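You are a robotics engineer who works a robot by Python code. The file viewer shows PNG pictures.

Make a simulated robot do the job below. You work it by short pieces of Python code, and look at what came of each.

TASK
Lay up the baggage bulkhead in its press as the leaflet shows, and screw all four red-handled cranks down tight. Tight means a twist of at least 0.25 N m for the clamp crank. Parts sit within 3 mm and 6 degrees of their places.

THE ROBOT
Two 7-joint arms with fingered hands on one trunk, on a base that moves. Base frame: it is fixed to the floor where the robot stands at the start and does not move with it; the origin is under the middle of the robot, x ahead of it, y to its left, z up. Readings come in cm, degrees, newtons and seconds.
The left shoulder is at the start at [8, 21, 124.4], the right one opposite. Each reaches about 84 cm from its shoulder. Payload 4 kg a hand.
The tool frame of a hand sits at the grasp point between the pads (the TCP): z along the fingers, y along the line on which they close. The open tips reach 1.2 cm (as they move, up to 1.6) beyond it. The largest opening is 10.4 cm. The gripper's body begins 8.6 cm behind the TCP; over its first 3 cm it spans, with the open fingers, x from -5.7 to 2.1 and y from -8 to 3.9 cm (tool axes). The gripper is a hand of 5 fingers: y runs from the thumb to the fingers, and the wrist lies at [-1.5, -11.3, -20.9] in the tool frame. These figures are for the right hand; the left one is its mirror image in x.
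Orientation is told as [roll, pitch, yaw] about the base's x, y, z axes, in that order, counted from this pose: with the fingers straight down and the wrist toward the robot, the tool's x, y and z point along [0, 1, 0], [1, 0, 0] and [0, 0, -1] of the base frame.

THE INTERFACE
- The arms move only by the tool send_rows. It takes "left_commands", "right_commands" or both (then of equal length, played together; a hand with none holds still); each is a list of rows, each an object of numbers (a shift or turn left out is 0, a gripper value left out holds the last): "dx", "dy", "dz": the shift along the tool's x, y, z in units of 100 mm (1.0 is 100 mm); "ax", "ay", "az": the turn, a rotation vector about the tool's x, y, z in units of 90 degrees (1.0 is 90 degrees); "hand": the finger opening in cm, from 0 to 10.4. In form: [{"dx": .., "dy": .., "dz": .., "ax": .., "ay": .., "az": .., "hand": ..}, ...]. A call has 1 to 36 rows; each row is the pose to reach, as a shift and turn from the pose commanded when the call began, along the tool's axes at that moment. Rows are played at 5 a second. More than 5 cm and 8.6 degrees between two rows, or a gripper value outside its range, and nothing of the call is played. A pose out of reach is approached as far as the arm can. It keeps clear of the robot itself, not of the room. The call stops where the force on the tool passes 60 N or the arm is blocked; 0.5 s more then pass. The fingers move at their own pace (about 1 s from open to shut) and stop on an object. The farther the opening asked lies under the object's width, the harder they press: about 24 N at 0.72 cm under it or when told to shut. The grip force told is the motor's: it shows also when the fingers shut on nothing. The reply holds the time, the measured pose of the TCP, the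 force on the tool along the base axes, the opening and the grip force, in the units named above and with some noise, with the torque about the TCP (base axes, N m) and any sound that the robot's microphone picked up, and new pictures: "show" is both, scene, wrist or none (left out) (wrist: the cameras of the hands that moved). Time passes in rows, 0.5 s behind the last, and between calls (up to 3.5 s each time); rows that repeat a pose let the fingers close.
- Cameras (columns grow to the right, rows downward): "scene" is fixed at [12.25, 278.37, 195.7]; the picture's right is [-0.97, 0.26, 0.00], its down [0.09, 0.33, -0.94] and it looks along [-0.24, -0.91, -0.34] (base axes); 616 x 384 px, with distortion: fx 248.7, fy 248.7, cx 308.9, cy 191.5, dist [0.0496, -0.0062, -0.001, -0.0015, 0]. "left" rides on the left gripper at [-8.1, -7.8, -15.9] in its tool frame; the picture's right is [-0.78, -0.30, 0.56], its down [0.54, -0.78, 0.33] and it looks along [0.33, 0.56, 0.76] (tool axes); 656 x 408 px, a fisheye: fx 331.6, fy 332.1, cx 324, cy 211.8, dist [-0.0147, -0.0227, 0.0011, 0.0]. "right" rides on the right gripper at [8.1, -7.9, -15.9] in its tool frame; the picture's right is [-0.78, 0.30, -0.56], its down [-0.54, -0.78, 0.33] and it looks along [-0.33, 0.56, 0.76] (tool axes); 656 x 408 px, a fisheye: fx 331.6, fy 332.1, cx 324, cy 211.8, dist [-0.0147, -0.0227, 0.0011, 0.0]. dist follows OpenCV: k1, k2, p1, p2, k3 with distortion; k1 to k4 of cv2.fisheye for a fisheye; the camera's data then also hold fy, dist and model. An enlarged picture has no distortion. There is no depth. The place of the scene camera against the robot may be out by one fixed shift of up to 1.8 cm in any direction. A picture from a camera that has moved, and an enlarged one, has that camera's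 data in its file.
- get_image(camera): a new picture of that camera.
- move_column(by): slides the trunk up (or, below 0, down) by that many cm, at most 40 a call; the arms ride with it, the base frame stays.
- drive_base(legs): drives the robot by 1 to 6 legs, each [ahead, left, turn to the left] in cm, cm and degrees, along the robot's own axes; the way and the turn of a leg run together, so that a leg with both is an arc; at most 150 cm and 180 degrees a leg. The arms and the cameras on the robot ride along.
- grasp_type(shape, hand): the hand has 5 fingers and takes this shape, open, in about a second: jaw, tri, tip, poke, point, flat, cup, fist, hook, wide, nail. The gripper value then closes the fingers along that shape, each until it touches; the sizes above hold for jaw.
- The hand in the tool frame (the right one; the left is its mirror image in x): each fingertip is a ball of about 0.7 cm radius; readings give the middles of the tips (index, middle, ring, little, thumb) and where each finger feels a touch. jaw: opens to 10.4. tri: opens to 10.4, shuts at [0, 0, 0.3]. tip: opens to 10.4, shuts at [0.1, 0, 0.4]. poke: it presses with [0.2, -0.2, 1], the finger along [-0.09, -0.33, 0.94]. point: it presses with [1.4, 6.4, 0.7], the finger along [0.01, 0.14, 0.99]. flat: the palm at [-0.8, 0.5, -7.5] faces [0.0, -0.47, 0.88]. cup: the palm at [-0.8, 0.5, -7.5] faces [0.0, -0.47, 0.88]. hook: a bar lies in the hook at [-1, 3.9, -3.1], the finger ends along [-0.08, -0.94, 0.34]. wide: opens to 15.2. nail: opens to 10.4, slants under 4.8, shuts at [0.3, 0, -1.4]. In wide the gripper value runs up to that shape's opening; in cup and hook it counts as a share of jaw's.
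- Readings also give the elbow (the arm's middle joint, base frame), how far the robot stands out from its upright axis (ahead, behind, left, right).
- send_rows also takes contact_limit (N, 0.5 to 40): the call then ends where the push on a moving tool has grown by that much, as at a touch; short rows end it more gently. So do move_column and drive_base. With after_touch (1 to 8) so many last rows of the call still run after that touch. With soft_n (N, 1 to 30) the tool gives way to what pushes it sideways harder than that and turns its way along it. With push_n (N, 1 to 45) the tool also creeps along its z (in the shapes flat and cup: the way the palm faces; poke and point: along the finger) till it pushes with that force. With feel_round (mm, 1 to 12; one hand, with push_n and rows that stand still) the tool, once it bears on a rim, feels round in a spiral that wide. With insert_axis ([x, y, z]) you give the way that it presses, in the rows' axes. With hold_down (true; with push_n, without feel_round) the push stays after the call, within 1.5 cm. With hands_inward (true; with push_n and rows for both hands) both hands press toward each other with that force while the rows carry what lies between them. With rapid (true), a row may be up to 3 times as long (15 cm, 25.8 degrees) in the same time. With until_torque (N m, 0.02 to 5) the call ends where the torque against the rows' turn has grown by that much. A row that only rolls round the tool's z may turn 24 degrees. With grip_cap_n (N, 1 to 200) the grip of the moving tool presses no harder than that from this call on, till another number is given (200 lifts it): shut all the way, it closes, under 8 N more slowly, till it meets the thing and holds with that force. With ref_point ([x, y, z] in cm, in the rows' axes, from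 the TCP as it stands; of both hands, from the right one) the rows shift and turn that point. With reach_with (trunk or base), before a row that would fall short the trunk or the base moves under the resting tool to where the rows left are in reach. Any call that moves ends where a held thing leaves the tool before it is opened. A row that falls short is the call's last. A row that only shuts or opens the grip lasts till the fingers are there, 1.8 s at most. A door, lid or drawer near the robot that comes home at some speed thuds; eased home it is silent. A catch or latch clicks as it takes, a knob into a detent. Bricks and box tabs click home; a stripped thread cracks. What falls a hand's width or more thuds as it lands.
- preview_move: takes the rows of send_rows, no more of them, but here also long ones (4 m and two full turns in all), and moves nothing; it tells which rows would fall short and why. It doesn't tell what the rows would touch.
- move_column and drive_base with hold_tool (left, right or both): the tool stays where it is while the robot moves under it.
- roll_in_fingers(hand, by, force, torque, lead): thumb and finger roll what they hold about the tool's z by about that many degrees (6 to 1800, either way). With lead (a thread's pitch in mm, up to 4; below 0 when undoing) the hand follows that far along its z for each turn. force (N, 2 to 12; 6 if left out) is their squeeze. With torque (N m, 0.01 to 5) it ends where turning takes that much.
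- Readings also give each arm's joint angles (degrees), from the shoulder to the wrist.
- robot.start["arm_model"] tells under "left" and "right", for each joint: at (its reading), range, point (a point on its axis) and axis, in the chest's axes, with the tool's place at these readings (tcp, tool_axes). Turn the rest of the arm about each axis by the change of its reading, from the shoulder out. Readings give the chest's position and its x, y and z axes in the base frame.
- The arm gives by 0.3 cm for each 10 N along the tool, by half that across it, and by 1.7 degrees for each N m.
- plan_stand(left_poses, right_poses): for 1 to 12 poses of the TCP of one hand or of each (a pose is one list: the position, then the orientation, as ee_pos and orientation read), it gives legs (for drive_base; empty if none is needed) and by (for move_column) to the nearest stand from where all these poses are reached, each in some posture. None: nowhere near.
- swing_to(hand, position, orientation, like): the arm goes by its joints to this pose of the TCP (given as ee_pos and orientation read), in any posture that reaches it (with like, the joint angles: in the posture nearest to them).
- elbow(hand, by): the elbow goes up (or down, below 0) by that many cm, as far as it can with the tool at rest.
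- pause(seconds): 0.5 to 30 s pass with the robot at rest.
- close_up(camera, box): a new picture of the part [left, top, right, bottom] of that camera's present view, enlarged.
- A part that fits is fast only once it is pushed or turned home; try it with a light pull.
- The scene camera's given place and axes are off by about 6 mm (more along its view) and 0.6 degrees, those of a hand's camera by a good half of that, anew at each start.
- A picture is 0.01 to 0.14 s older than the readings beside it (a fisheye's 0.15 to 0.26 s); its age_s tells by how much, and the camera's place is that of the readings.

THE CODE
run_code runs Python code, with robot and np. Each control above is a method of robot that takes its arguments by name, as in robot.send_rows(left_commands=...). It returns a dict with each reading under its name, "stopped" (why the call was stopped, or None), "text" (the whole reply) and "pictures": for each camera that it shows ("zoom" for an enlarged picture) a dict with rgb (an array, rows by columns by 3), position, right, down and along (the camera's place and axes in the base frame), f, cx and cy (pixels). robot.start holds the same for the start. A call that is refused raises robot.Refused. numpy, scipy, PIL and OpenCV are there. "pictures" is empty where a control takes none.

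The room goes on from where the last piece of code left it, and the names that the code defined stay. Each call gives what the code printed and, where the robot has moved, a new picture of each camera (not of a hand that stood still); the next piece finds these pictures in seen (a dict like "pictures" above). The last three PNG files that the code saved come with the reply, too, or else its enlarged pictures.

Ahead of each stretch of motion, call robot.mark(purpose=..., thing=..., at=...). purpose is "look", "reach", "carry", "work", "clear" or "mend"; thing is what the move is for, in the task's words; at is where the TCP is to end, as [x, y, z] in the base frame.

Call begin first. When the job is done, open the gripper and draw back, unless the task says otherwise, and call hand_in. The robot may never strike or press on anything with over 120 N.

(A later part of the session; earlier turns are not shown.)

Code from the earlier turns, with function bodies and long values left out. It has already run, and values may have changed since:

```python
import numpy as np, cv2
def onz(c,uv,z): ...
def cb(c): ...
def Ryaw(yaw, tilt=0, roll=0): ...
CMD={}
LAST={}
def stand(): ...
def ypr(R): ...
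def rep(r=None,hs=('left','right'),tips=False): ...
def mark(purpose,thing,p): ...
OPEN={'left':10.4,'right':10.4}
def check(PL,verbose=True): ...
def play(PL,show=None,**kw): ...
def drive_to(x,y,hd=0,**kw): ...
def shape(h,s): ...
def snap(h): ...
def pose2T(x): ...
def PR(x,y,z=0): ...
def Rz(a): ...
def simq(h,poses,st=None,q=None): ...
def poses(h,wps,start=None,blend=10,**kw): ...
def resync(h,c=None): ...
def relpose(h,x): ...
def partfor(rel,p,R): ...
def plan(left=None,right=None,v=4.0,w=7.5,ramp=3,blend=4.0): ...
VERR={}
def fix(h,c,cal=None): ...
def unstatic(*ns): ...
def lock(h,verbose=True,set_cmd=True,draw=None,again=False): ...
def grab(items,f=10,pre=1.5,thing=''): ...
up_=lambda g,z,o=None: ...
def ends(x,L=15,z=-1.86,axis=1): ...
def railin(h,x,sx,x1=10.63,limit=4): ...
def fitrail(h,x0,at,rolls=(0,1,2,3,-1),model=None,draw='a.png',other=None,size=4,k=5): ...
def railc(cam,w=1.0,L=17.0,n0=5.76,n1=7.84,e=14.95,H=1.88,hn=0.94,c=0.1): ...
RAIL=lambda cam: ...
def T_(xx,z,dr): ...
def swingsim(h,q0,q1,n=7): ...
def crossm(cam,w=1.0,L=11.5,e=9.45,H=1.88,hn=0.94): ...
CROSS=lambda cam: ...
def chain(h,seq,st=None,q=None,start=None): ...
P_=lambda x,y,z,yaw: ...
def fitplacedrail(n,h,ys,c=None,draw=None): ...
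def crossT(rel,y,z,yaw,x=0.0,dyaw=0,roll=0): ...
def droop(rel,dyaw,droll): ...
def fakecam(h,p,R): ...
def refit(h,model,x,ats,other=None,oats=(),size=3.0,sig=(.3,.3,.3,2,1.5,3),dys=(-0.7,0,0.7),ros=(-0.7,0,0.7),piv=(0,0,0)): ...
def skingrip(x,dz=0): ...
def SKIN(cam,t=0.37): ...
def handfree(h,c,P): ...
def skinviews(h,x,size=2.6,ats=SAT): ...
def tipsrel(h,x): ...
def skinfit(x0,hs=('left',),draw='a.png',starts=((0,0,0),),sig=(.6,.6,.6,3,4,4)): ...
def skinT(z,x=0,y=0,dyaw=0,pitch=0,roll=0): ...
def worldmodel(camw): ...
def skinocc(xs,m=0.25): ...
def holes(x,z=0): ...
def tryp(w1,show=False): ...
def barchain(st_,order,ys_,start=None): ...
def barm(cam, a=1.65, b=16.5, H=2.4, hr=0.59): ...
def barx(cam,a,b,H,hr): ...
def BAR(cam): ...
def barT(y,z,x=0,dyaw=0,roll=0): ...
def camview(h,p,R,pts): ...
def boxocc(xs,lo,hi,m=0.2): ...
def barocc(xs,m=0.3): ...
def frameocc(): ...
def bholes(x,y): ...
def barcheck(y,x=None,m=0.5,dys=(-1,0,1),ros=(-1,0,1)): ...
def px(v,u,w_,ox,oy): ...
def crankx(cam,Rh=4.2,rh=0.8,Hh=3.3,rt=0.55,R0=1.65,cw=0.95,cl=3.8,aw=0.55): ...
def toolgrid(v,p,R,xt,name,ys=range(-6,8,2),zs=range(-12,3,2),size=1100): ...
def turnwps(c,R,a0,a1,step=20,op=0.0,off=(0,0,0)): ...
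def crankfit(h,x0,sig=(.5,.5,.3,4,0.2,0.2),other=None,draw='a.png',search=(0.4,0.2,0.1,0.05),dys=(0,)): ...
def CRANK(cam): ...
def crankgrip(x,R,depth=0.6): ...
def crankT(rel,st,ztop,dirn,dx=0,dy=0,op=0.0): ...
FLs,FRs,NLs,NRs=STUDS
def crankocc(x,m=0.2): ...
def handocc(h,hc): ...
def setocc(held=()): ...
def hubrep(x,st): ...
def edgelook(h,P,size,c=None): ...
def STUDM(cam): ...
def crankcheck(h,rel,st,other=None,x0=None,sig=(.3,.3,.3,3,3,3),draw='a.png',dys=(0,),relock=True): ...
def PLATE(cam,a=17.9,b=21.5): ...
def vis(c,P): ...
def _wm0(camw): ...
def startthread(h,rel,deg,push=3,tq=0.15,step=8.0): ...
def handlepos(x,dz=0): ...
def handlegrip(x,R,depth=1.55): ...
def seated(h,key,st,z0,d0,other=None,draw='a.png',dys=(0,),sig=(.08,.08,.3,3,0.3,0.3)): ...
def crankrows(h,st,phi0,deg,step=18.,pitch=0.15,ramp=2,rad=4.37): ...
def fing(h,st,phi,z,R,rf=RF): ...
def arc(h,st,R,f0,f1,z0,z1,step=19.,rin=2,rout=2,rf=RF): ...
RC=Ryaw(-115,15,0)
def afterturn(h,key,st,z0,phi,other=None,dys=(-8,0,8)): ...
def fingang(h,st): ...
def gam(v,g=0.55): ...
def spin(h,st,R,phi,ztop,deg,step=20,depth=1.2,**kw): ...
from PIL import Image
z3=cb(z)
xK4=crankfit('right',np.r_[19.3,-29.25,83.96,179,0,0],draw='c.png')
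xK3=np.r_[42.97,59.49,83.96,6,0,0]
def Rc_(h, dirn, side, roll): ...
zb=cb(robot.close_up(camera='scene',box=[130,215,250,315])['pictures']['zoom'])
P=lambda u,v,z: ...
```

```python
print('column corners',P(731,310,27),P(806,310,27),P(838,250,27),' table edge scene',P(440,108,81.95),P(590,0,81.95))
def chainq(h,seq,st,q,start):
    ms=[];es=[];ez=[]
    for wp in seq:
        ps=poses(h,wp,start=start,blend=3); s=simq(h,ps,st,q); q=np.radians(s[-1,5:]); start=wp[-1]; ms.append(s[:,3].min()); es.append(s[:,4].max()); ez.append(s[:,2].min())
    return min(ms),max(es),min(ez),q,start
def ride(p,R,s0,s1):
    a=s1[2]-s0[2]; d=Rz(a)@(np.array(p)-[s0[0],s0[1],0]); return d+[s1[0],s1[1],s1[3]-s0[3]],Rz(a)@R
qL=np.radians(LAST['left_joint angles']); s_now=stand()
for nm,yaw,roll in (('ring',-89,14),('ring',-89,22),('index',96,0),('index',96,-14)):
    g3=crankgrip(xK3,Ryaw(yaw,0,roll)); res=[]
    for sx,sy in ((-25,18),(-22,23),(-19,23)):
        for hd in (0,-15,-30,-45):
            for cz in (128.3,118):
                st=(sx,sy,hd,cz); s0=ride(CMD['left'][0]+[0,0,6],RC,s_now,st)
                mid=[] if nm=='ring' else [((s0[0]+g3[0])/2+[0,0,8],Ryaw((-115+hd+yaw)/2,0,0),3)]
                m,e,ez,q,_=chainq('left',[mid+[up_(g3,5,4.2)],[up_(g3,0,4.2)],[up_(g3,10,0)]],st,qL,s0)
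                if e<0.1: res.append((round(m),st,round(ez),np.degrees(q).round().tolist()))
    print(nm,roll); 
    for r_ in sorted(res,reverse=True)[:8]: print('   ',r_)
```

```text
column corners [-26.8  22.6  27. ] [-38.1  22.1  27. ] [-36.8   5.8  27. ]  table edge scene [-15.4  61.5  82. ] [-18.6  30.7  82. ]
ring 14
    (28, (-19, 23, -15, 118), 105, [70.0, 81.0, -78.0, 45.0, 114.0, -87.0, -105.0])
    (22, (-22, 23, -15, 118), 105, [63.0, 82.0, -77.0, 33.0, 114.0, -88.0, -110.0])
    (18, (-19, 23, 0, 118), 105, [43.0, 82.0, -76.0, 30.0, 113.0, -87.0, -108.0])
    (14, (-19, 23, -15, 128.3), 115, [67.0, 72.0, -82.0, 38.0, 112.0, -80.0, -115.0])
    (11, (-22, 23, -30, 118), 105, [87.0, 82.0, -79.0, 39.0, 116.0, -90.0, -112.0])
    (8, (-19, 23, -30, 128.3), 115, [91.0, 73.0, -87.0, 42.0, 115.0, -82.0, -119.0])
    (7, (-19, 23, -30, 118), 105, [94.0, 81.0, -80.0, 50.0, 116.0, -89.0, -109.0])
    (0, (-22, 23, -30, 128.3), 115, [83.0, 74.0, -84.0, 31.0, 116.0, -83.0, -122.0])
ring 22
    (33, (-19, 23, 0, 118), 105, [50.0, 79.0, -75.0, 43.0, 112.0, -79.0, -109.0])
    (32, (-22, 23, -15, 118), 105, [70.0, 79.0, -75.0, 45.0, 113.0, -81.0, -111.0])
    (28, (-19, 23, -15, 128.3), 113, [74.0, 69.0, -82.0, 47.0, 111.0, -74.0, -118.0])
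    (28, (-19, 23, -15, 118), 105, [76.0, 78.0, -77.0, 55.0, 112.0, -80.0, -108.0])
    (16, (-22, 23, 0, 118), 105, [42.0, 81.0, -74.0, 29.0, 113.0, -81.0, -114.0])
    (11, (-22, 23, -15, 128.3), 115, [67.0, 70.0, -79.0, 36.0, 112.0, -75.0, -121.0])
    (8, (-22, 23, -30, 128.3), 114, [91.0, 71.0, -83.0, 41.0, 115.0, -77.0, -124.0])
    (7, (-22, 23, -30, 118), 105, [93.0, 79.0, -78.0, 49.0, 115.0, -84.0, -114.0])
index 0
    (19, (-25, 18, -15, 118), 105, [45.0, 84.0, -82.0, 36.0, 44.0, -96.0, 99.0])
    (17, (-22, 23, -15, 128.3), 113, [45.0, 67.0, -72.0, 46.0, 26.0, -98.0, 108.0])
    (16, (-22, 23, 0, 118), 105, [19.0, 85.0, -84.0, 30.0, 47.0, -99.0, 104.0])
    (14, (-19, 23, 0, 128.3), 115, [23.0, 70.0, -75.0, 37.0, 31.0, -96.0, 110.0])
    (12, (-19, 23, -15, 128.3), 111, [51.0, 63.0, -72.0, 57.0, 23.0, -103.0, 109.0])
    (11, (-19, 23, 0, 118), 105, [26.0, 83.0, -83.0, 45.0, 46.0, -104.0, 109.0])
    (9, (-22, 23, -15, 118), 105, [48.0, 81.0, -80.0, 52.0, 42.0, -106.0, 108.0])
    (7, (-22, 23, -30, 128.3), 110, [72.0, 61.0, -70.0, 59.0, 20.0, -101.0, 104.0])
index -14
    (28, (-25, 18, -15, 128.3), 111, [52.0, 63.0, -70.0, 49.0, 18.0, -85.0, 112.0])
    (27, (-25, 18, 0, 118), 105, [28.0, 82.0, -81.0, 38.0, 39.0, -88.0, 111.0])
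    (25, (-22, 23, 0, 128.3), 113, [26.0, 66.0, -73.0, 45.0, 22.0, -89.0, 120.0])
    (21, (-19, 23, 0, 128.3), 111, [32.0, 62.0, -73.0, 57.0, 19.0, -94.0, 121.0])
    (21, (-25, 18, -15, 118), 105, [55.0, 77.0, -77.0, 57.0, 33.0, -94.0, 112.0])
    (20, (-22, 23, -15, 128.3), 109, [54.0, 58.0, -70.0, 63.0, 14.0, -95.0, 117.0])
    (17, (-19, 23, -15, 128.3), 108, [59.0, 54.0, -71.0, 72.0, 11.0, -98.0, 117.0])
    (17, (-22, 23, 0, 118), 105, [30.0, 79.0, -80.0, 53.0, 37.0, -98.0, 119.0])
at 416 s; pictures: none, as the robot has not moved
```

```python
def relfor(x,g):
    q,Q=pose2T(x); return Q.T@(g[0]-q),Q.T@g[1]
g3=crankgrip(xK3,Ryaw(96,0,-14)); rel3=relfor(xK3,g3)
for st in [(-25.08,17.97,-15,128.3),(-23,19,-10,128.3),(-21,21,-3,128.3)]:
    print(st)
    s0=ride(CMD['left'][0]+[0,0,6],RC,s_now,st)
    mid=[((s0[0]+g3[0])/2+[0,0,8],Ryaw((-115+st[2]+96)/2,0,0),3)]
    for y0 in (30,0):
        T=crankT(rel3,FRs,10.5,y0-90); T2=crankT(rel3,FRs,7.7,y0-90); c=PR(*FRs,7.7)
        chain('left',[('hover',mid+[up_(g3,5,4.2)]),('grip',[up_(g3,0,4.2)]),('carry',[up_(g3,8,0),(np.array([24,20,102.]),Ryaw(50,0,-14),0),up_(T,5,0),T]),('down',[T2]),('turn',turnwps(c,T2[1],0,-130,off=T2[0]-c))],st=st,q=qL,start=s0)
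```

```text
(-25.08, 17.97, -15, 128.3)
    hover minmargin 28.0 err 0.0 min elbow z 111.0 [  8.  52. 113.  37.   0.  49.  60. -71.  42.  17. -78. 115.]
    grip minmargin 30.0 err 0.0 min elbow z 112.0 [  9.  50. 112.  30.   0.  45.  58. -72.  32.  16. -70. 117.]
    carry minmargin 0.0 err 0.0 min elbow z 110.0 [  12.   21.  118.   14.    0.  -23.   69.  -91.   68.   37. -101.  141.]
    down minmargin 15.0 err 0.0 min elbow z 117.0 [ 11.  21. 117.  17.   0. -23.  67. -92.  65.  35. -98. 142.]
    turn minmargin 18.0 err 0.0 min elbow z 117.0 [ 16.  31. 120.  48.   0.   0.  72. -99.  56. 116. -49. -40.]
    hover minmargin 28.0 err 0.0 min elbow z 111.0 [  8.  52. 113.  37.   0.  49.  60. -71.  42.  17. -78. 115.]
    grip minmargin 30.0 err 0.0 min elbow z 112.0 [  9.  50. 112.  30.   0.  45.  58. -72.  32.  16. -70. 117.]
    carry minmargin 0.0 err 0.0 min elbow z 110.0 [ 14.  27. 118.  30.   0.  -9.  68. -96.  83.  30. -85. 119.]
    down minmargin 32.0 err 0.0 min elbow z 116.0 [ 14.  27. 116.  33.   0.  -9.  66. -98.  80.  27. -82. 120.]
    turn minmargin 25.0 err 0.0 min elbow z 116.0 [ 13.  23. 119.  25.   0. -16.  72. -90.  27. 122. -77. -76.]
(-23, 19, -10, 128.3)
    hover minmargin 30.0 err 0.0 min elbow z 111.0 [  9.  54. 113.  34.   0.  44.  59. -73.  46.  17. -81. 117.]
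    grip minmargin 34.0 err 0.0 min elbow z 111.0 [  9.  52. 111.  34.   0.  40.  57. -73.  36.  16. -73. 119.]
    carry minmargin 0.0 err 0.0 min elbow z 110.0 [ 11.  21. 118.  16.   0. -32.  71. -91.  62.  39. -99. 140.]
    down minmargin 17.0 err 0.0 min elbow z 117.0 [ 10.  21. 117.  19.   0. -33.  68. -92.  59.  37. -96. 141.]
    turn minmargin 20.0 err 0.0 min elbow z 117.0 [ 16.  31. 119.  49.   0.  -9.  72. -97.  52. 115. -49. -40.]
    hover minmargin 30.0 err 0.0 min elbow z 111.0 [  9.  54. 113.  34.   0.  44.  59. -73.  46.  17. -81. 117.]
    grip minmargin 34.0 err 0.0 min elbow z 111.0 [  9.  52. 111.  34.   0.  40.  57. -73.  36.  16. -73. 119.]
    carry minmargin 0.0 err 0.0 min elbow z 110.0 [ 14.  27. 118.  32.   0. -18.  70. -96.  78.  32. -83. 120.]
    down minmargin 33.0 err 0.0 min elbow z 117.0 [ 14.  27. 117.  35.   0. -19.  68. -98.  76.  30. -80. 121.]
    turn minmargin 16.0 err 0.0 min elbow z 117.0 [ 12.  23. 119.  16.   0. -28.  72. -87.  18. 122. -78. -78.]
(-21, 21, -3, 128.3)
    hover minmargin 30.0 err 0.0 min elbow z 112.0 [  9.  56. 113.  31.   0.  34.  60. -74.  46.  18. -84. 120.]
    grip minmargin 33.0 err 0.0 min elbow z 112.0 [  9.  54. 112.  35.   0.  30.  57. -74.  37.  17. -76. 123.]
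    carry minmargin 0.0 err 0.0 min elbow z 111.0 [  8.  22. 119.  19.   0. -46.  72. -89.  51.  39. -96. 137.]
    down minmargin 21.0 err 0.0 min elbow z 118.0 [  8.  21. 118.  23.   0. -47.  69. -90.  47.  38. -92. 138.]
    turn minmargin 24.0 err 0.0 min elbow z 118.0 [ 14.  31. 118.  39.   0. -24.  70. -89.  41. 112. -53. -42.]
    hover minmargin 30.0 err 0.0 min elbow z 112.0 [  9.  56. 113.  31.   0.  34.  60. -74.  46.  18. -84. 120.]
    grip minmargin 33.0 err 0.0 min elbow z 112.0 [  9.  54. 112.  35.   0.  30.  57. -74.  37.  17. -76. 123.]
    carry minmargin 0.0 err 0.0 min elbow z 111.0 [ 13.  27. 119.  34.   0. -31.  71. -95.  69.  34. -81. 118.]
    down minmargin 36.0 err 0.0 min elbow z 118.0 [ 12.  27. 118.  37.   0. -32.  69. -96.  67.  32. -78. 119.]
    turn minmargin 0.0 err 0.8 min elbow z 118.0 [  9.  22. 120.   0.   1. -45.  73. -83.   2. 122. -81. -84.]
at 416 s; pictures: none, as the robot has not moved
```

```python
g4=crankgrip(xK4,Ryaw(89,0,-3))
pL=CMD['left'][0]
wl=[(pL+[-0.2,0.0,3.5],RC,0.0),(pL+[2,6,6.5],Ryaw(-85,12,0),0.0)]
wr=[up_(g4,7,4.2),up_(g4,3.6,4.2)]
PL=plan(left=wl,right=wr)
for h in PL:
    s=simq(h,PL[h]); print(h,len(PL[h]),s[:,3].min().round(),s[:,4].max().round(2))
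print(check(PL))
mark('reach','crank',wr[-1][0]); r=play(PL); rep(r)
VERR.pop('right',None); setocc([]); lock('right',again=True)
xK4=crankfit('right',xK4,draw='a.png')
```

```text
left 10 40.0 0.0
right 10 18.0 0.0
True
  > left joints allow a turn about the tool's z of: [170.0, -160.0]
  > right joints allow a turn about the tool's z of: [300.0, -60.0]
t 418.9 stand [-25.08  17.97  -0.3  128.22]
left p [ 12.98  15.42 100.33] ypr [-84.9  12.2  -0.3] | meas-cmd [ 0.15  0.12 -0.1 ] [-0.2  0.3  0. ]
    F [-0.3  0.1  0.8] T [-0.    0.04 -0.01] open 0.0 grip 0.0 poke elbow [  2.  59. 118.] q [ 42.  69. -96. 107.  89. -45. -28.]
right p [ 19.57 -29.11  87.21] ypr [88.9  0.1 -3. ] | meas-cmd [ 0.31  0.07 -0.07] [ 0.1 -0.  -0.1]
    F [-0.7 -0.   0.1] T [0.   0.02 0.02] open 4.21 grip 0.0 tri elbow [ -8. -27. 114.] q [  64.   63.  -73.   35.   94.  -94. -122.]
lock right [(55, 59), (37, 37), (23, 42), (20, 20), (13, 13), (10, 10)] err [ 0.01  0.04  0.06 -0.04 -0.02 -0.  ]
   actual-cmd [0.06 0.01 0.06] [-0.01 -0.08 -0.15]
crank [ 19.27 -29.25  83.98 178.56   0.1   -0.19] [(93, 116), (84, 97)]
at 419 s; pictures: scene, right, left, a.png
```

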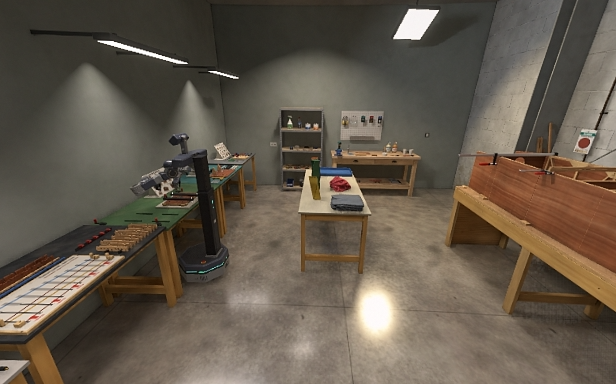

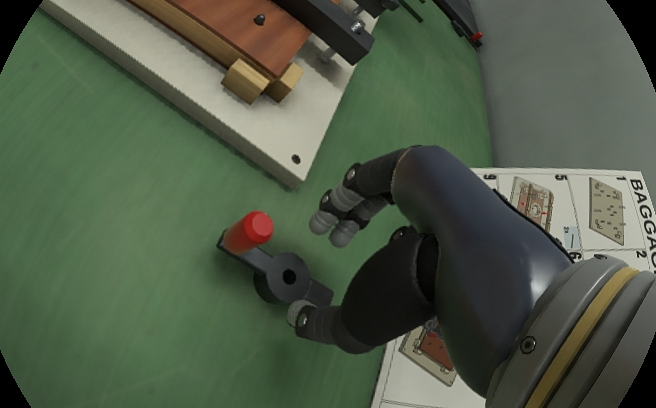

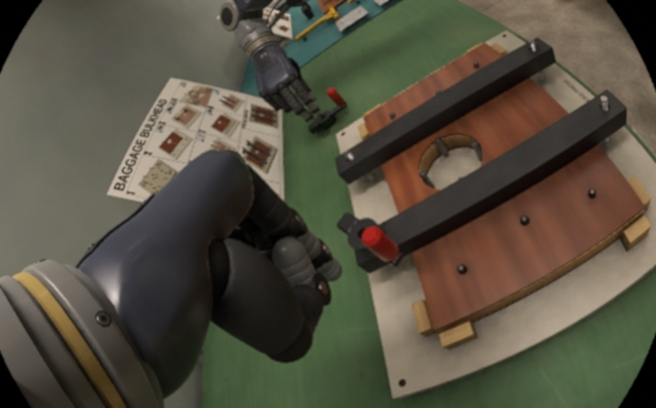

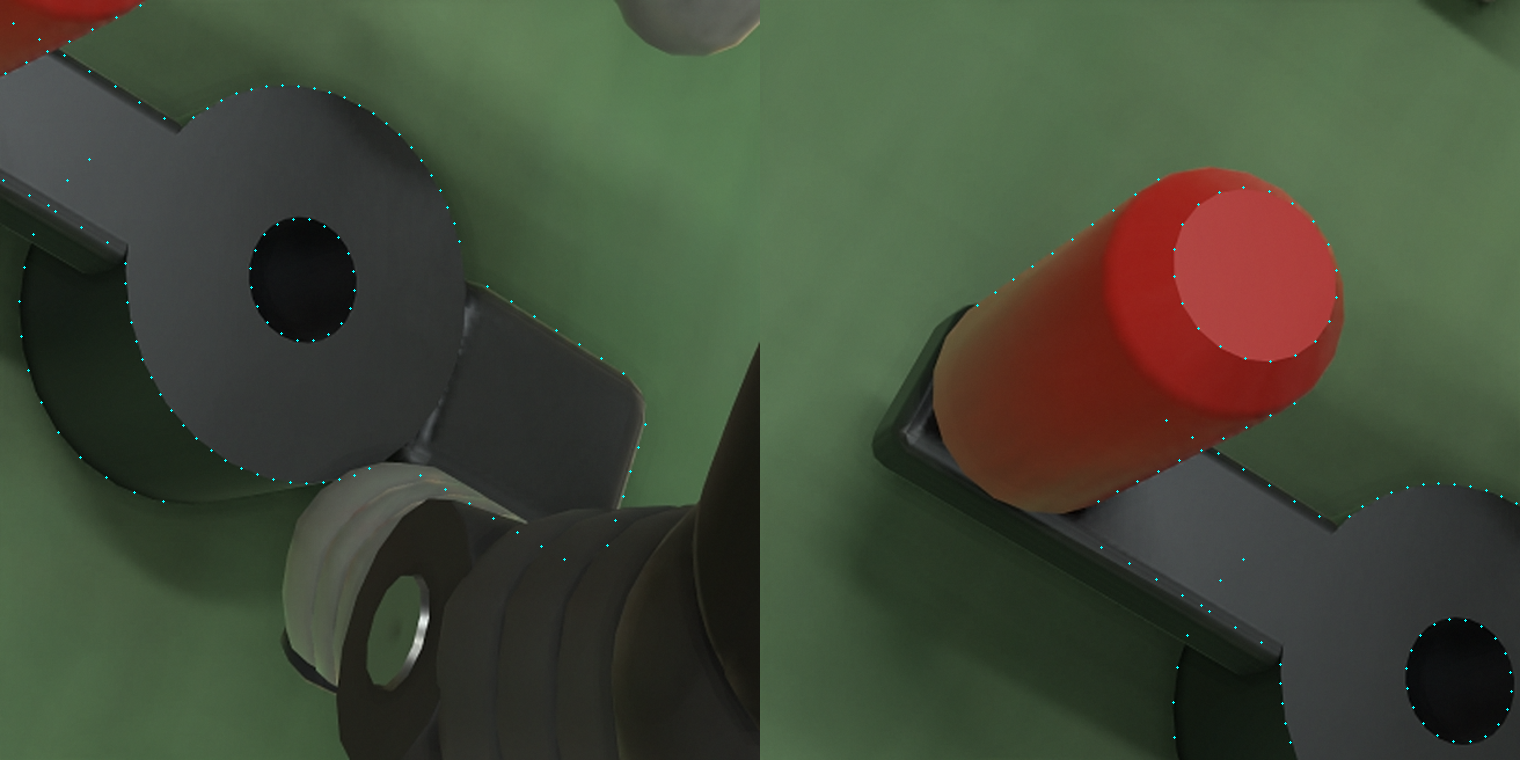

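```python
xK4[2]=83.96; xK4[4:]=0
g4=crankgrip(xK4,Ryaw(88.6,0,-3)); print(tipsrel('right',xK4))
unstatic('K4')
r=grab({'right':g4},f=14,thing='crank')
VERR.pop('right',None); setocc([xK4]); lock('right',again=True)
x4=crankfit('right',xK4,sig=(.3,.3,.2,4,2,2),draw='a.png',search=(0.3,0.15,0.08,0.05)); print(tipsrel('right',x4))
```

```text
[[ 0.91 -2.83  3.01]
 [-0.92 -2.86  3.04]
 [-0.05  2.86  3.1 ]]
  > right joints allow a turn about the tool's z of: [290.0, -40.0]
t 420.7 stand [-25.08  17.97  -0.3  128.22]
right p [ 19.37 -29.08  83.63] ypr [88.8  0.1 -3.1] | meas-cmd [ 0.11  0.12 -0.06] [ 0.1 -0.1  0.2]
    F [ 0.2 -0.3  0.4] T [ 0.01  0.03 -0.02] open 4.21 grip 0.0 tri elbow [ -6. -27. 113.] q [  60.   61.  -72.   28.   93.  -91. -128.]
  > left_mean force: [0.15, -0.07, 0.04]
  > right_mean force: [0.27, -0.1, 0.12]
  > right_touch: [[0.64, 1.41, 0.34], [-0.78, 1.38, 0.32], -, -, [0.09, -1.73, 0.28]]
  > right joints allow a turn about the tool's z of: [290.0, -40.0]
t 422.0 stand [-25.08  17.97  -0.3  128.22]
right p [ 19.37 -29.1   83.65] ypr [88.8  0.1 -3.1] | meas-cmd [ 0.12  0.1  -0.04] [ 0.1 -0.1  0.2]
    F [ 0.3 -0.1  0.1] T [0.02 0.02 0.02] open 2.86 grip 6.4 tri elbow [ -6. -27. 113.] q [  60.   61.  -72.   28.   93.  -91. -128.]
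    tips [[0.89, 1.88, 0.37], [-0.97, 1.86, 0.35], [-2.46, -0.71, -5.67], [-3.66, -0.75, -6.19], [0.04, -2.32, 0.3]]
lock right [(50, 58), (39, 39), (9, 9), (9, 9)] err [-0.13  0.07  0.1  -0.02 -0.11 -0.02]
   actual-cmd [-0.02  0.04 -0.02] [-0.08 -0.18  0.16]
crank [ 19.22 -29.34  84.04 179.15   0.14  -0.05] [(71, 110), (75, 95)]
[[ 0.84 -2.07 -0.79]
 [-1.01 -2.04 -0.67]
 [ 0.03  2.14 -0.66]]
at 422 s; pictures: scene, right, a.png
```

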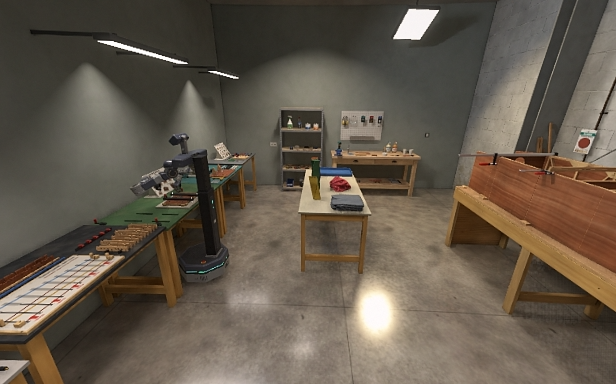

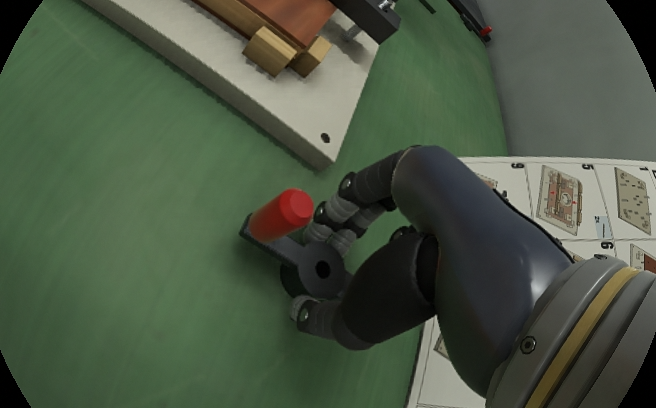

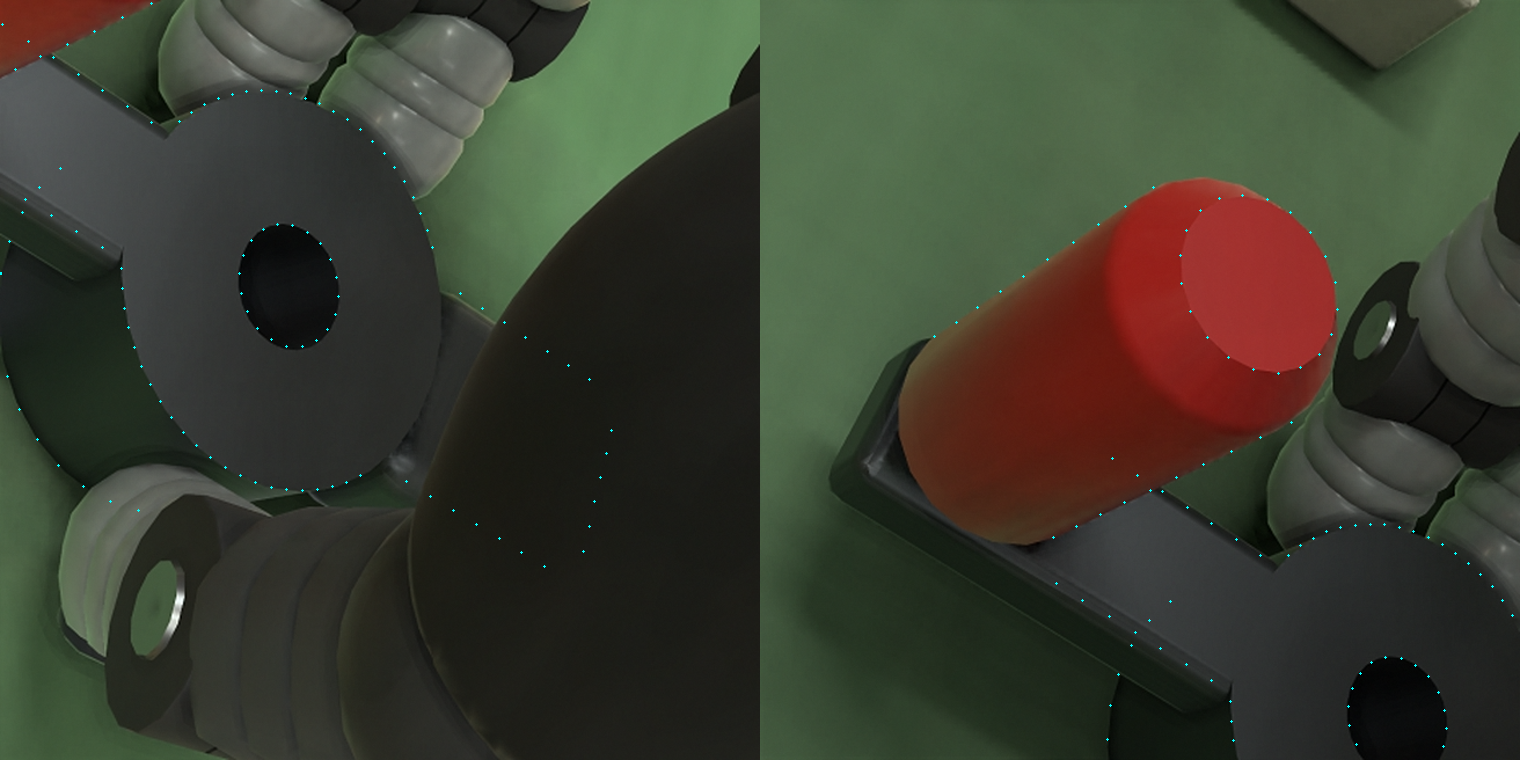

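```python
rel4=relpose('right',x4)
mark('reach','crank',[25,40,100]); shape('left','tri'); OPEN['left']=10.4
print(LAST['left_opening'])
pR,RR=CMD['right']
wr=[(pR+[0,0,4],RR,0.0),(np.array([17,-25,95.]),Ryaw(80,0,-3),0.0)]
wl=[(np.array([22,38,99.]),Ryaw(-10,0,-5),4.2)]
PL=plan(left=wl,right=wr)
for h in PL:
    s=simq(h,PL[h]); print(h,len(PL[h]),s[:,3].min().round(),s[:,4].max().round(2),s[-1].round())
assert check(PL)
mark('carry','crank',wr[-1][0]); r=play(PL); rep(r)
```

```text
> right_touch: [[0.64, 1.46, 0.4], [-0.61, 1.4, 0.23], -, -, [0.0, -1.75, 0.26]]
t 422.9 stand [-25.08  17.97  -0.3  128.22]
left p [ 12.97  15.41 100.32] ypr [-84.9  12.2  -0.3] | meas-cmd [ 0.14  0.11 -0.11] [-0.2  0.3  0. ]
    F [ 0.5 -0.6  0.1] T [0.03 0.02 0.03] open 9.47 grip 0.0 tri elbow [  2.  59. 118.] q [ 42.  69. -97. 107.  89. -45. -28.]
    tips [[-0.81, 5.49, 0.4], [0.88, 5.37, 0.48], [2.48, -0.7, -5.64], [3.74, -0.87, -6.17], [-0.09, -5.68, 0.33]]
9.47
left 14 32.0 0.0 [ -8.  66. 118.  34.   0.  68.  69. -97. 113.  49. -60.  42.]
right 14 20.0 0.0 [-14. -29. 113.  20.   0.  77.  61. -71.  66.  93. -95. -96.]
  > right_touch: [[0.66, 1.39, 0.37], [-0.71, 1.39, 0.34], -, -, [0.02, -1.76, 0.23]]
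  > left joints allow a turn about the tool's z of: [200.0, -130.0]
  > right joints allow a turn about the tool's z of: [180.0, -90.0]
t 427.5 stand [-25.08  17.97  -0.3  128.1 ]
left p [22.35 38.09 98.88] ypr [-10.1   0.   -5.3] | meas-cmd [ 0.35  0.09 -0.12] [-0.3  0.1 -0.1]
    F [ 0.2 -0.7 -0.3] T [0.04 0.02 0.01] open 4.22 grip 0.0 tri elbow [ -9.  66. 117.] q [ 69.  69. -96. 112.  49. -60.  40.]
right p [ 17.19 -25.2   94.99] ypr [79.8 -0.2 -2.6] | meas-cmd [ 0.19 -0.2  -0.01] [-0.1  0.4 -0.2]
    F [ 0.1 -0.2 -1.1] T [ 0.01 -0.01  0.  ] open 2.51 grip 13.9 tri elbow [-14. -29. 113.] q [ 78.  62. -72.  66.  94. -94. -95.]
at 428 s; pictures: scene, right, left
```

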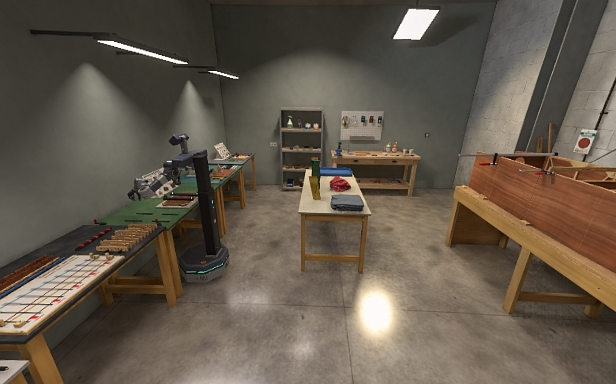

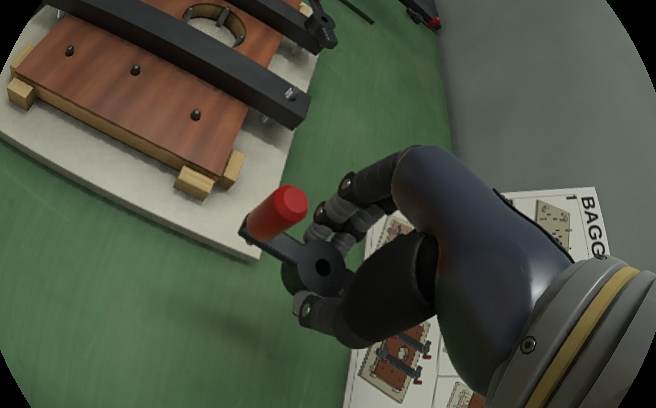

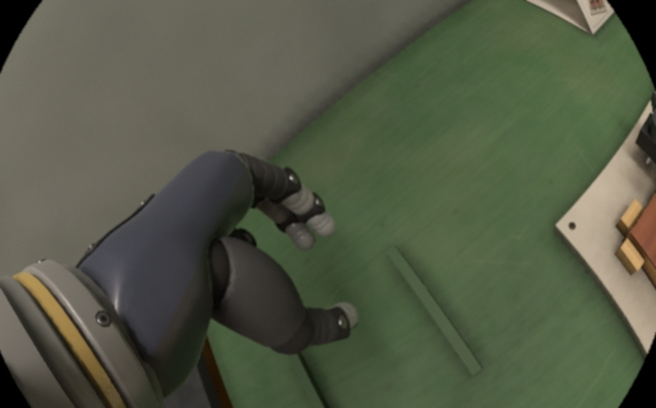

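```python
print('wall line (scene)',onz(z3,(200,244),81.95).round(1),onz(z3,(400,127),81.95).round(1),'K3 (scene) 50.8 54.6')
mark('reach','crank',[26,25,99]); r=drive_to(-25.08,17.97,-15); rep(r)
print(CMD['left'][0].round(2),ypr(CMD['left'][1]),CMD['right'][0].round(2),ypr(CMD['right'][1]))
for h in('left','right'):
    VERR.pop(h,None); resync(h); setocc([partfor(rel4,*CMD['right'])]); lock(h,again=True)
print(CMD['left'][0].round(2),ypr(CMD['left'][1]),CMD['right'][0].round(2),ypr(CMD['right'][1]))
```

```text
wall line (scene) [61.1 54.  82. ] [62.  33.5 82. ] K3 (scene) 50.8 54.6
  > right_touch: [[0.66, 1.5, 0.45], [-0.7, 1.44, 0.33], -, -, [-0.03, -1.64, 0.29]]
t 428.9 stand [-25.34  17.88 -15.   128.1 ]
left p [25.91 25.42 98.73] ypr [-25.   -0.1  -5.3] | meas-cmd [0. 0. 0.] [0. 0. 0.]
    F [ 1.   0.1 -0.3] T [-0.    0.01 -0.02] open 4.22 grip 0.0 tri elbow [  3.  60. 118.] q [ 69.  69. -96. 112.  49. -60.  40.]
right p [  4.87 -34.52  95.02] ypr [65.  -0.2 -2.6] | meas-cmd [0. 0. 0.] [0. 0. 0.]
    F [-0.  -0.3 -0.8] T [ 0.   -0.01  0.01] open 2.51 grip 14.1 tri elbow [-26. -31. 113.] q [ 78.  62. -72.  66.  94. -94. -95.]
  > right_touch: [[0.66, 1.5, 0.45], [-0.7, 1.44, 0.33], -, -, [-0.03, -1.64, 0.29]]
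t 428.9 stand [-25.34  17.88 -15.   128.1 ]
left p [25.91 25.42 98.73] ypr [-25.   -0.1  -5.3] | meas-cmd [0. 0. 0.] [0. 0. 0.]
    F [ 1.   0.1 -0.3] T [-0.    0.01 -0.02] open 4.22 grip 0.0 tri elbow [  3.  60. 118.] q [ 69.  69. -96. 112.  49. -60.  40.]
right p [  4.87 -34.52  95.02] ypr [65.  -0.2 -2.6] | meas-cmd [0. 0. 0.] [0. 0. 0.]
    F [-0.  -0.3 -0.8] T [ 0.   -0.01  0.01] open 2.51 grip 14.1 tri elbow [-26. -31. 113.] q [ 78.  62. -72.  66.  94. -94. -95.]
[25.91 25.42 98.73] [-25.   -0.1  -5.3] [  4.87 -34.52  95.02] [65.  -0.2 -2.6]
left cam-cmd [-0.04 -0.16 -0.01] [-0.03 -0.02 -0.05] cam-meas [-0.04 -0.16 -0.01]
lock left [(55, 63), (33, 34), (13, 19), (20, 22), (6, 6)] err [ 0.24  0.18 -0.11  0.02  0.01 -0.06]
   actual-cmd [-0.05 -0.11  0.02] [-0.31 -0.01 -0.1 ]
right cam-cmd [-0.13  0.03 -0.05] [0.01 0.01 0.03] cam-meas [-0.13  0.03 -0.05]
lock right [(65, 81), (66, 71), (22, 41), (8, 21), (11, 11), (8, 10)] err [ 0.01  0.23  0.07 -0.18  0.01 -0.11]
   actual-cmd [-0.15 -0.04  0.02] [ 0.08 -0.19 -0.12]
[25.83 25.15 98.75] [-25.15   0.07  -5.59] [  4.59 -34.53  94.98] [64.91 -0.04 -2.72]
at 429 s; pictures: scene, right, left, 2604_zoom.png, 2605_zoom.png, 2606_zoom.png
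```

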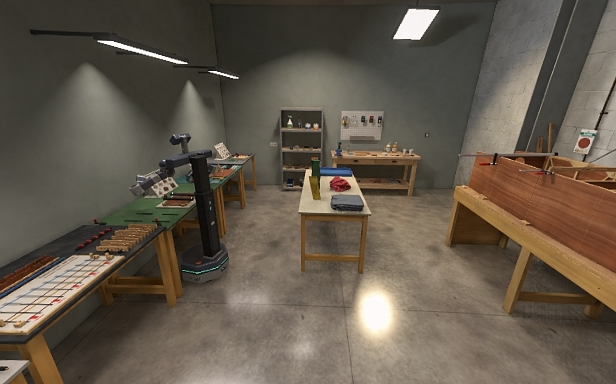

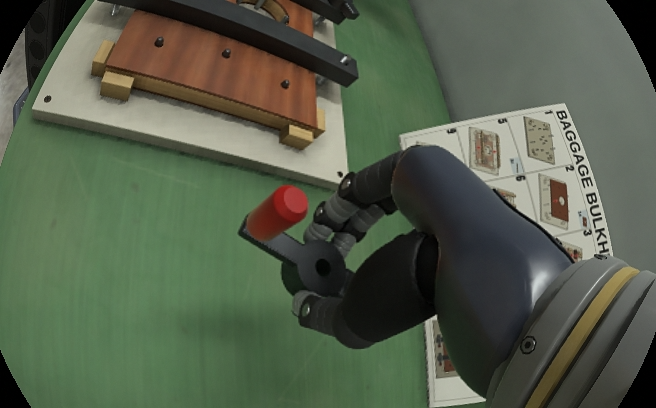

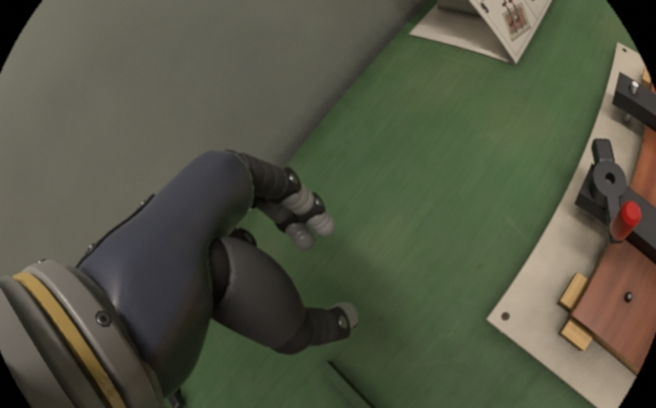

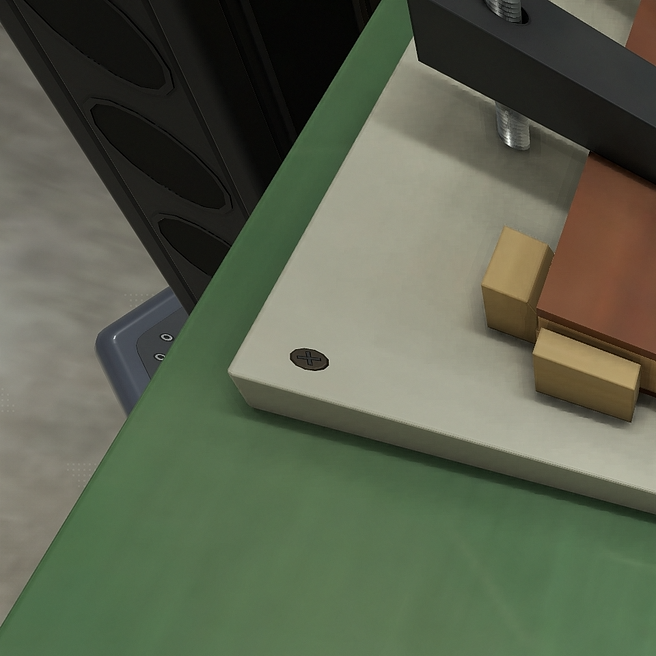

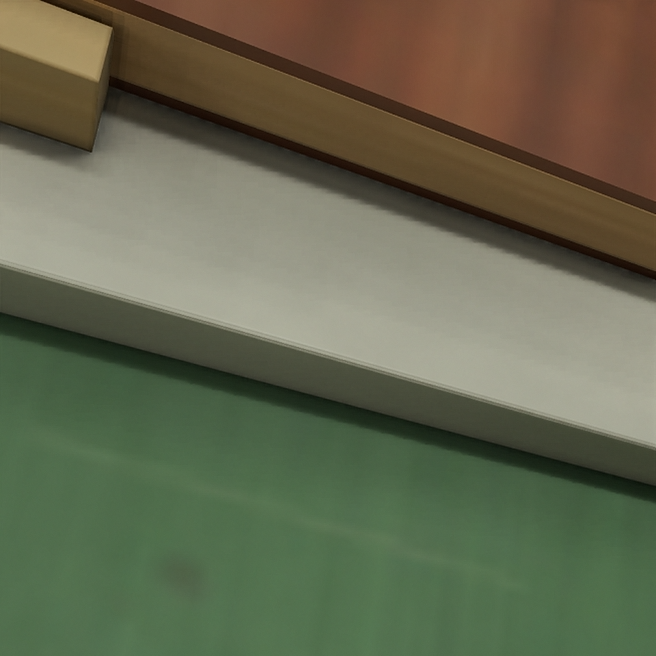

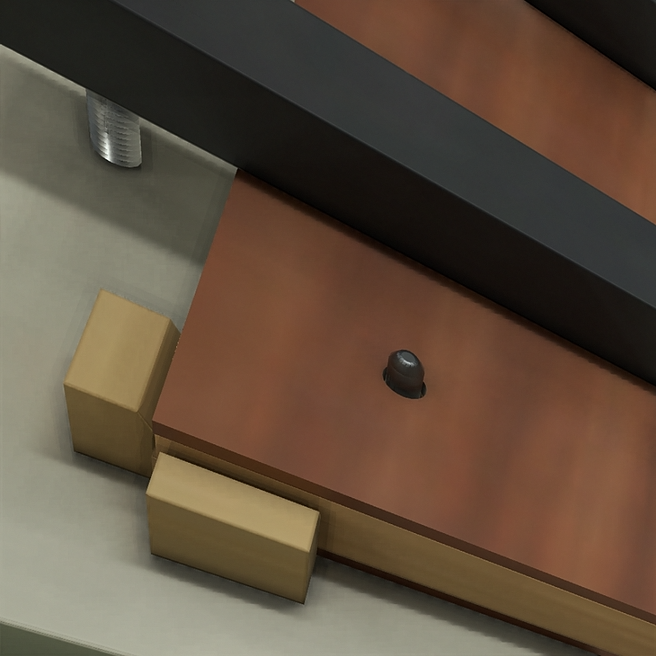

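```python
g3=crankgrip(xK3,Ryaw(96,0,-14))
wl=[(np.array([36,45,96.]),Ryaw(42,0,-10),4.2),up_(g3,6.2,4.2)]
PL=plan(left=wl); s=simq('left',PL['left']); print(len(s),s[:,3].min().round(),s[:,4].max().round(2),s[-1].round()); assert check(PL)
mark('reach','crank',wl[-1][0]); r=play(PL); rep(r,('left',))
VERR.pop('left',None); resync('left')
x3=crankfit('left',xK3,sig=(1.5,1.5,.3,6,0.5,0.5),search=(1.0,0.5,0.25,0.1,0.05),draw='a.png')
```

```text
21 32.0 0.0 [  8.  53. 114.  35.   0.  50.  62. -73.  43.  19. -80. 114.]
  > right_touch: [[0.72, 1.38, 0.44], [-0.67, 1.41, 0.25], -, -, [0.0, -1.75, 0.38]]
  > left joints allow a turn about the tool's z of: [90.0, -30.0]
t 433.6 stand [-25.34  17.88 -15.   128.14]
left p [42.74 59.78 90.2 ] ypr [ 96.    0.4 -13.8] | meas-cmd [-0.14  0.25  0.32] [0.4 0.2 0. ]
    F [-0.6 -0.5  0.1] T [-0.   -0.03  0.  ] open 4.22 grip 0.0 tri elbow [  8.  53. 113.] q [ 51.  62. -72.  45.  18. -81. 114.]
left cam-cmd [-0.1   0.03  0.34] [0.3  0.14 0.01] cam-meas [ 0.05 -0.22  0.02]
crank [43.2  59.27 84.02  3.56  0.1  -0.67] [(72, 106), (59, 68)]
at 434 s; pictures: scene, left, a.png
```

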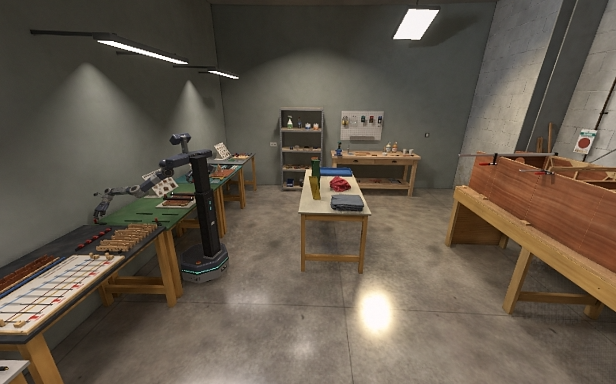

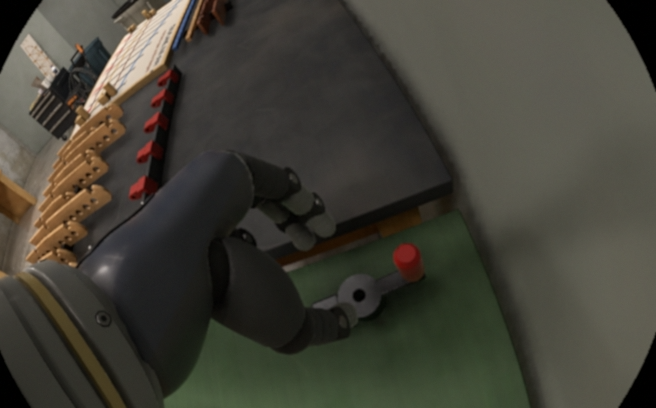

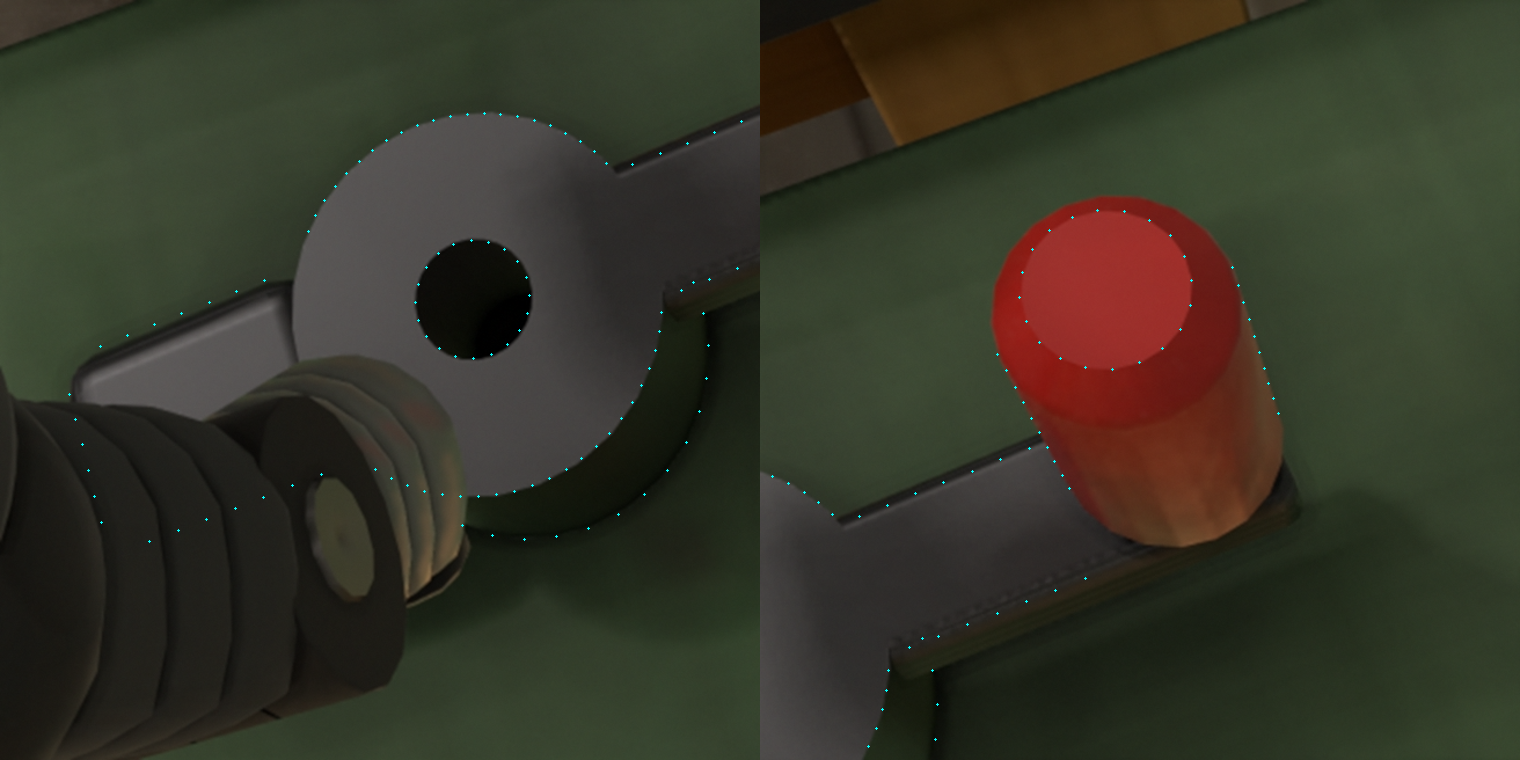

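```python
c=snap('left'); c0=fix('left',c)
zc=fix('left',cb(robot.close_up(camera='left',box=[270,160,480,300])['pictures']['zoom'])); Image.fromarray(zc['rgb']).resize((zc['rgb'].shape[1]*2,zc['rgb'].shape[0]*2)).save('a.png')
for z_ in (83,85,86,87,88,89,90):
    print(z_,'scene',(onz(z3,(320,255),z_)[1]+59.27-54.6).round(1),'left',onz(c0,(400,197),z_).round(1),onz(c0,(450,181),z_).round(1))
print('green edge',onz(c0,(420,222),81.95).round(1), 'wall',onz(c0,(500,300),81.95).round(1))
# finger outline as seen: where do knuckles lie
print(LAST['left_fingertips'])
```

```text
83 scene 61.9 left [48.7 66.6 83. ] [53.3 66.3 83. ]
85 scene 65.6 left [48.6 65.4 85. ] [52.8 65.1 85. ]
86 scene 67.5 left [48.6 64.8 86. ] [52.6 64.5 86. ]
87 scene 69.3 left [48.5 64.2 87. ] [52.4 63.9 87. ]
88 scene 71.1 left [48.5 63.6 88. ] [52.1 63.3 88. ]
89 scene 73.0 left [48.5 63.  89. ] [51.9 62.8 89. ]
90 scene 74.8 left [48.4 62.4 90. ] [51.7 62.2 90. ]
green edge [49.5 64.2 82. ] wall [53.2 55.5 82. ]
[[-0.85, 2.93, 0.41], [0.88, 2.79, 0.36], [2.47, -0.65, -5.57], [3.55, -0.8, -6.19], [0.01, -2.91, 0.29]]
at 434 s; pictures: a.png
```

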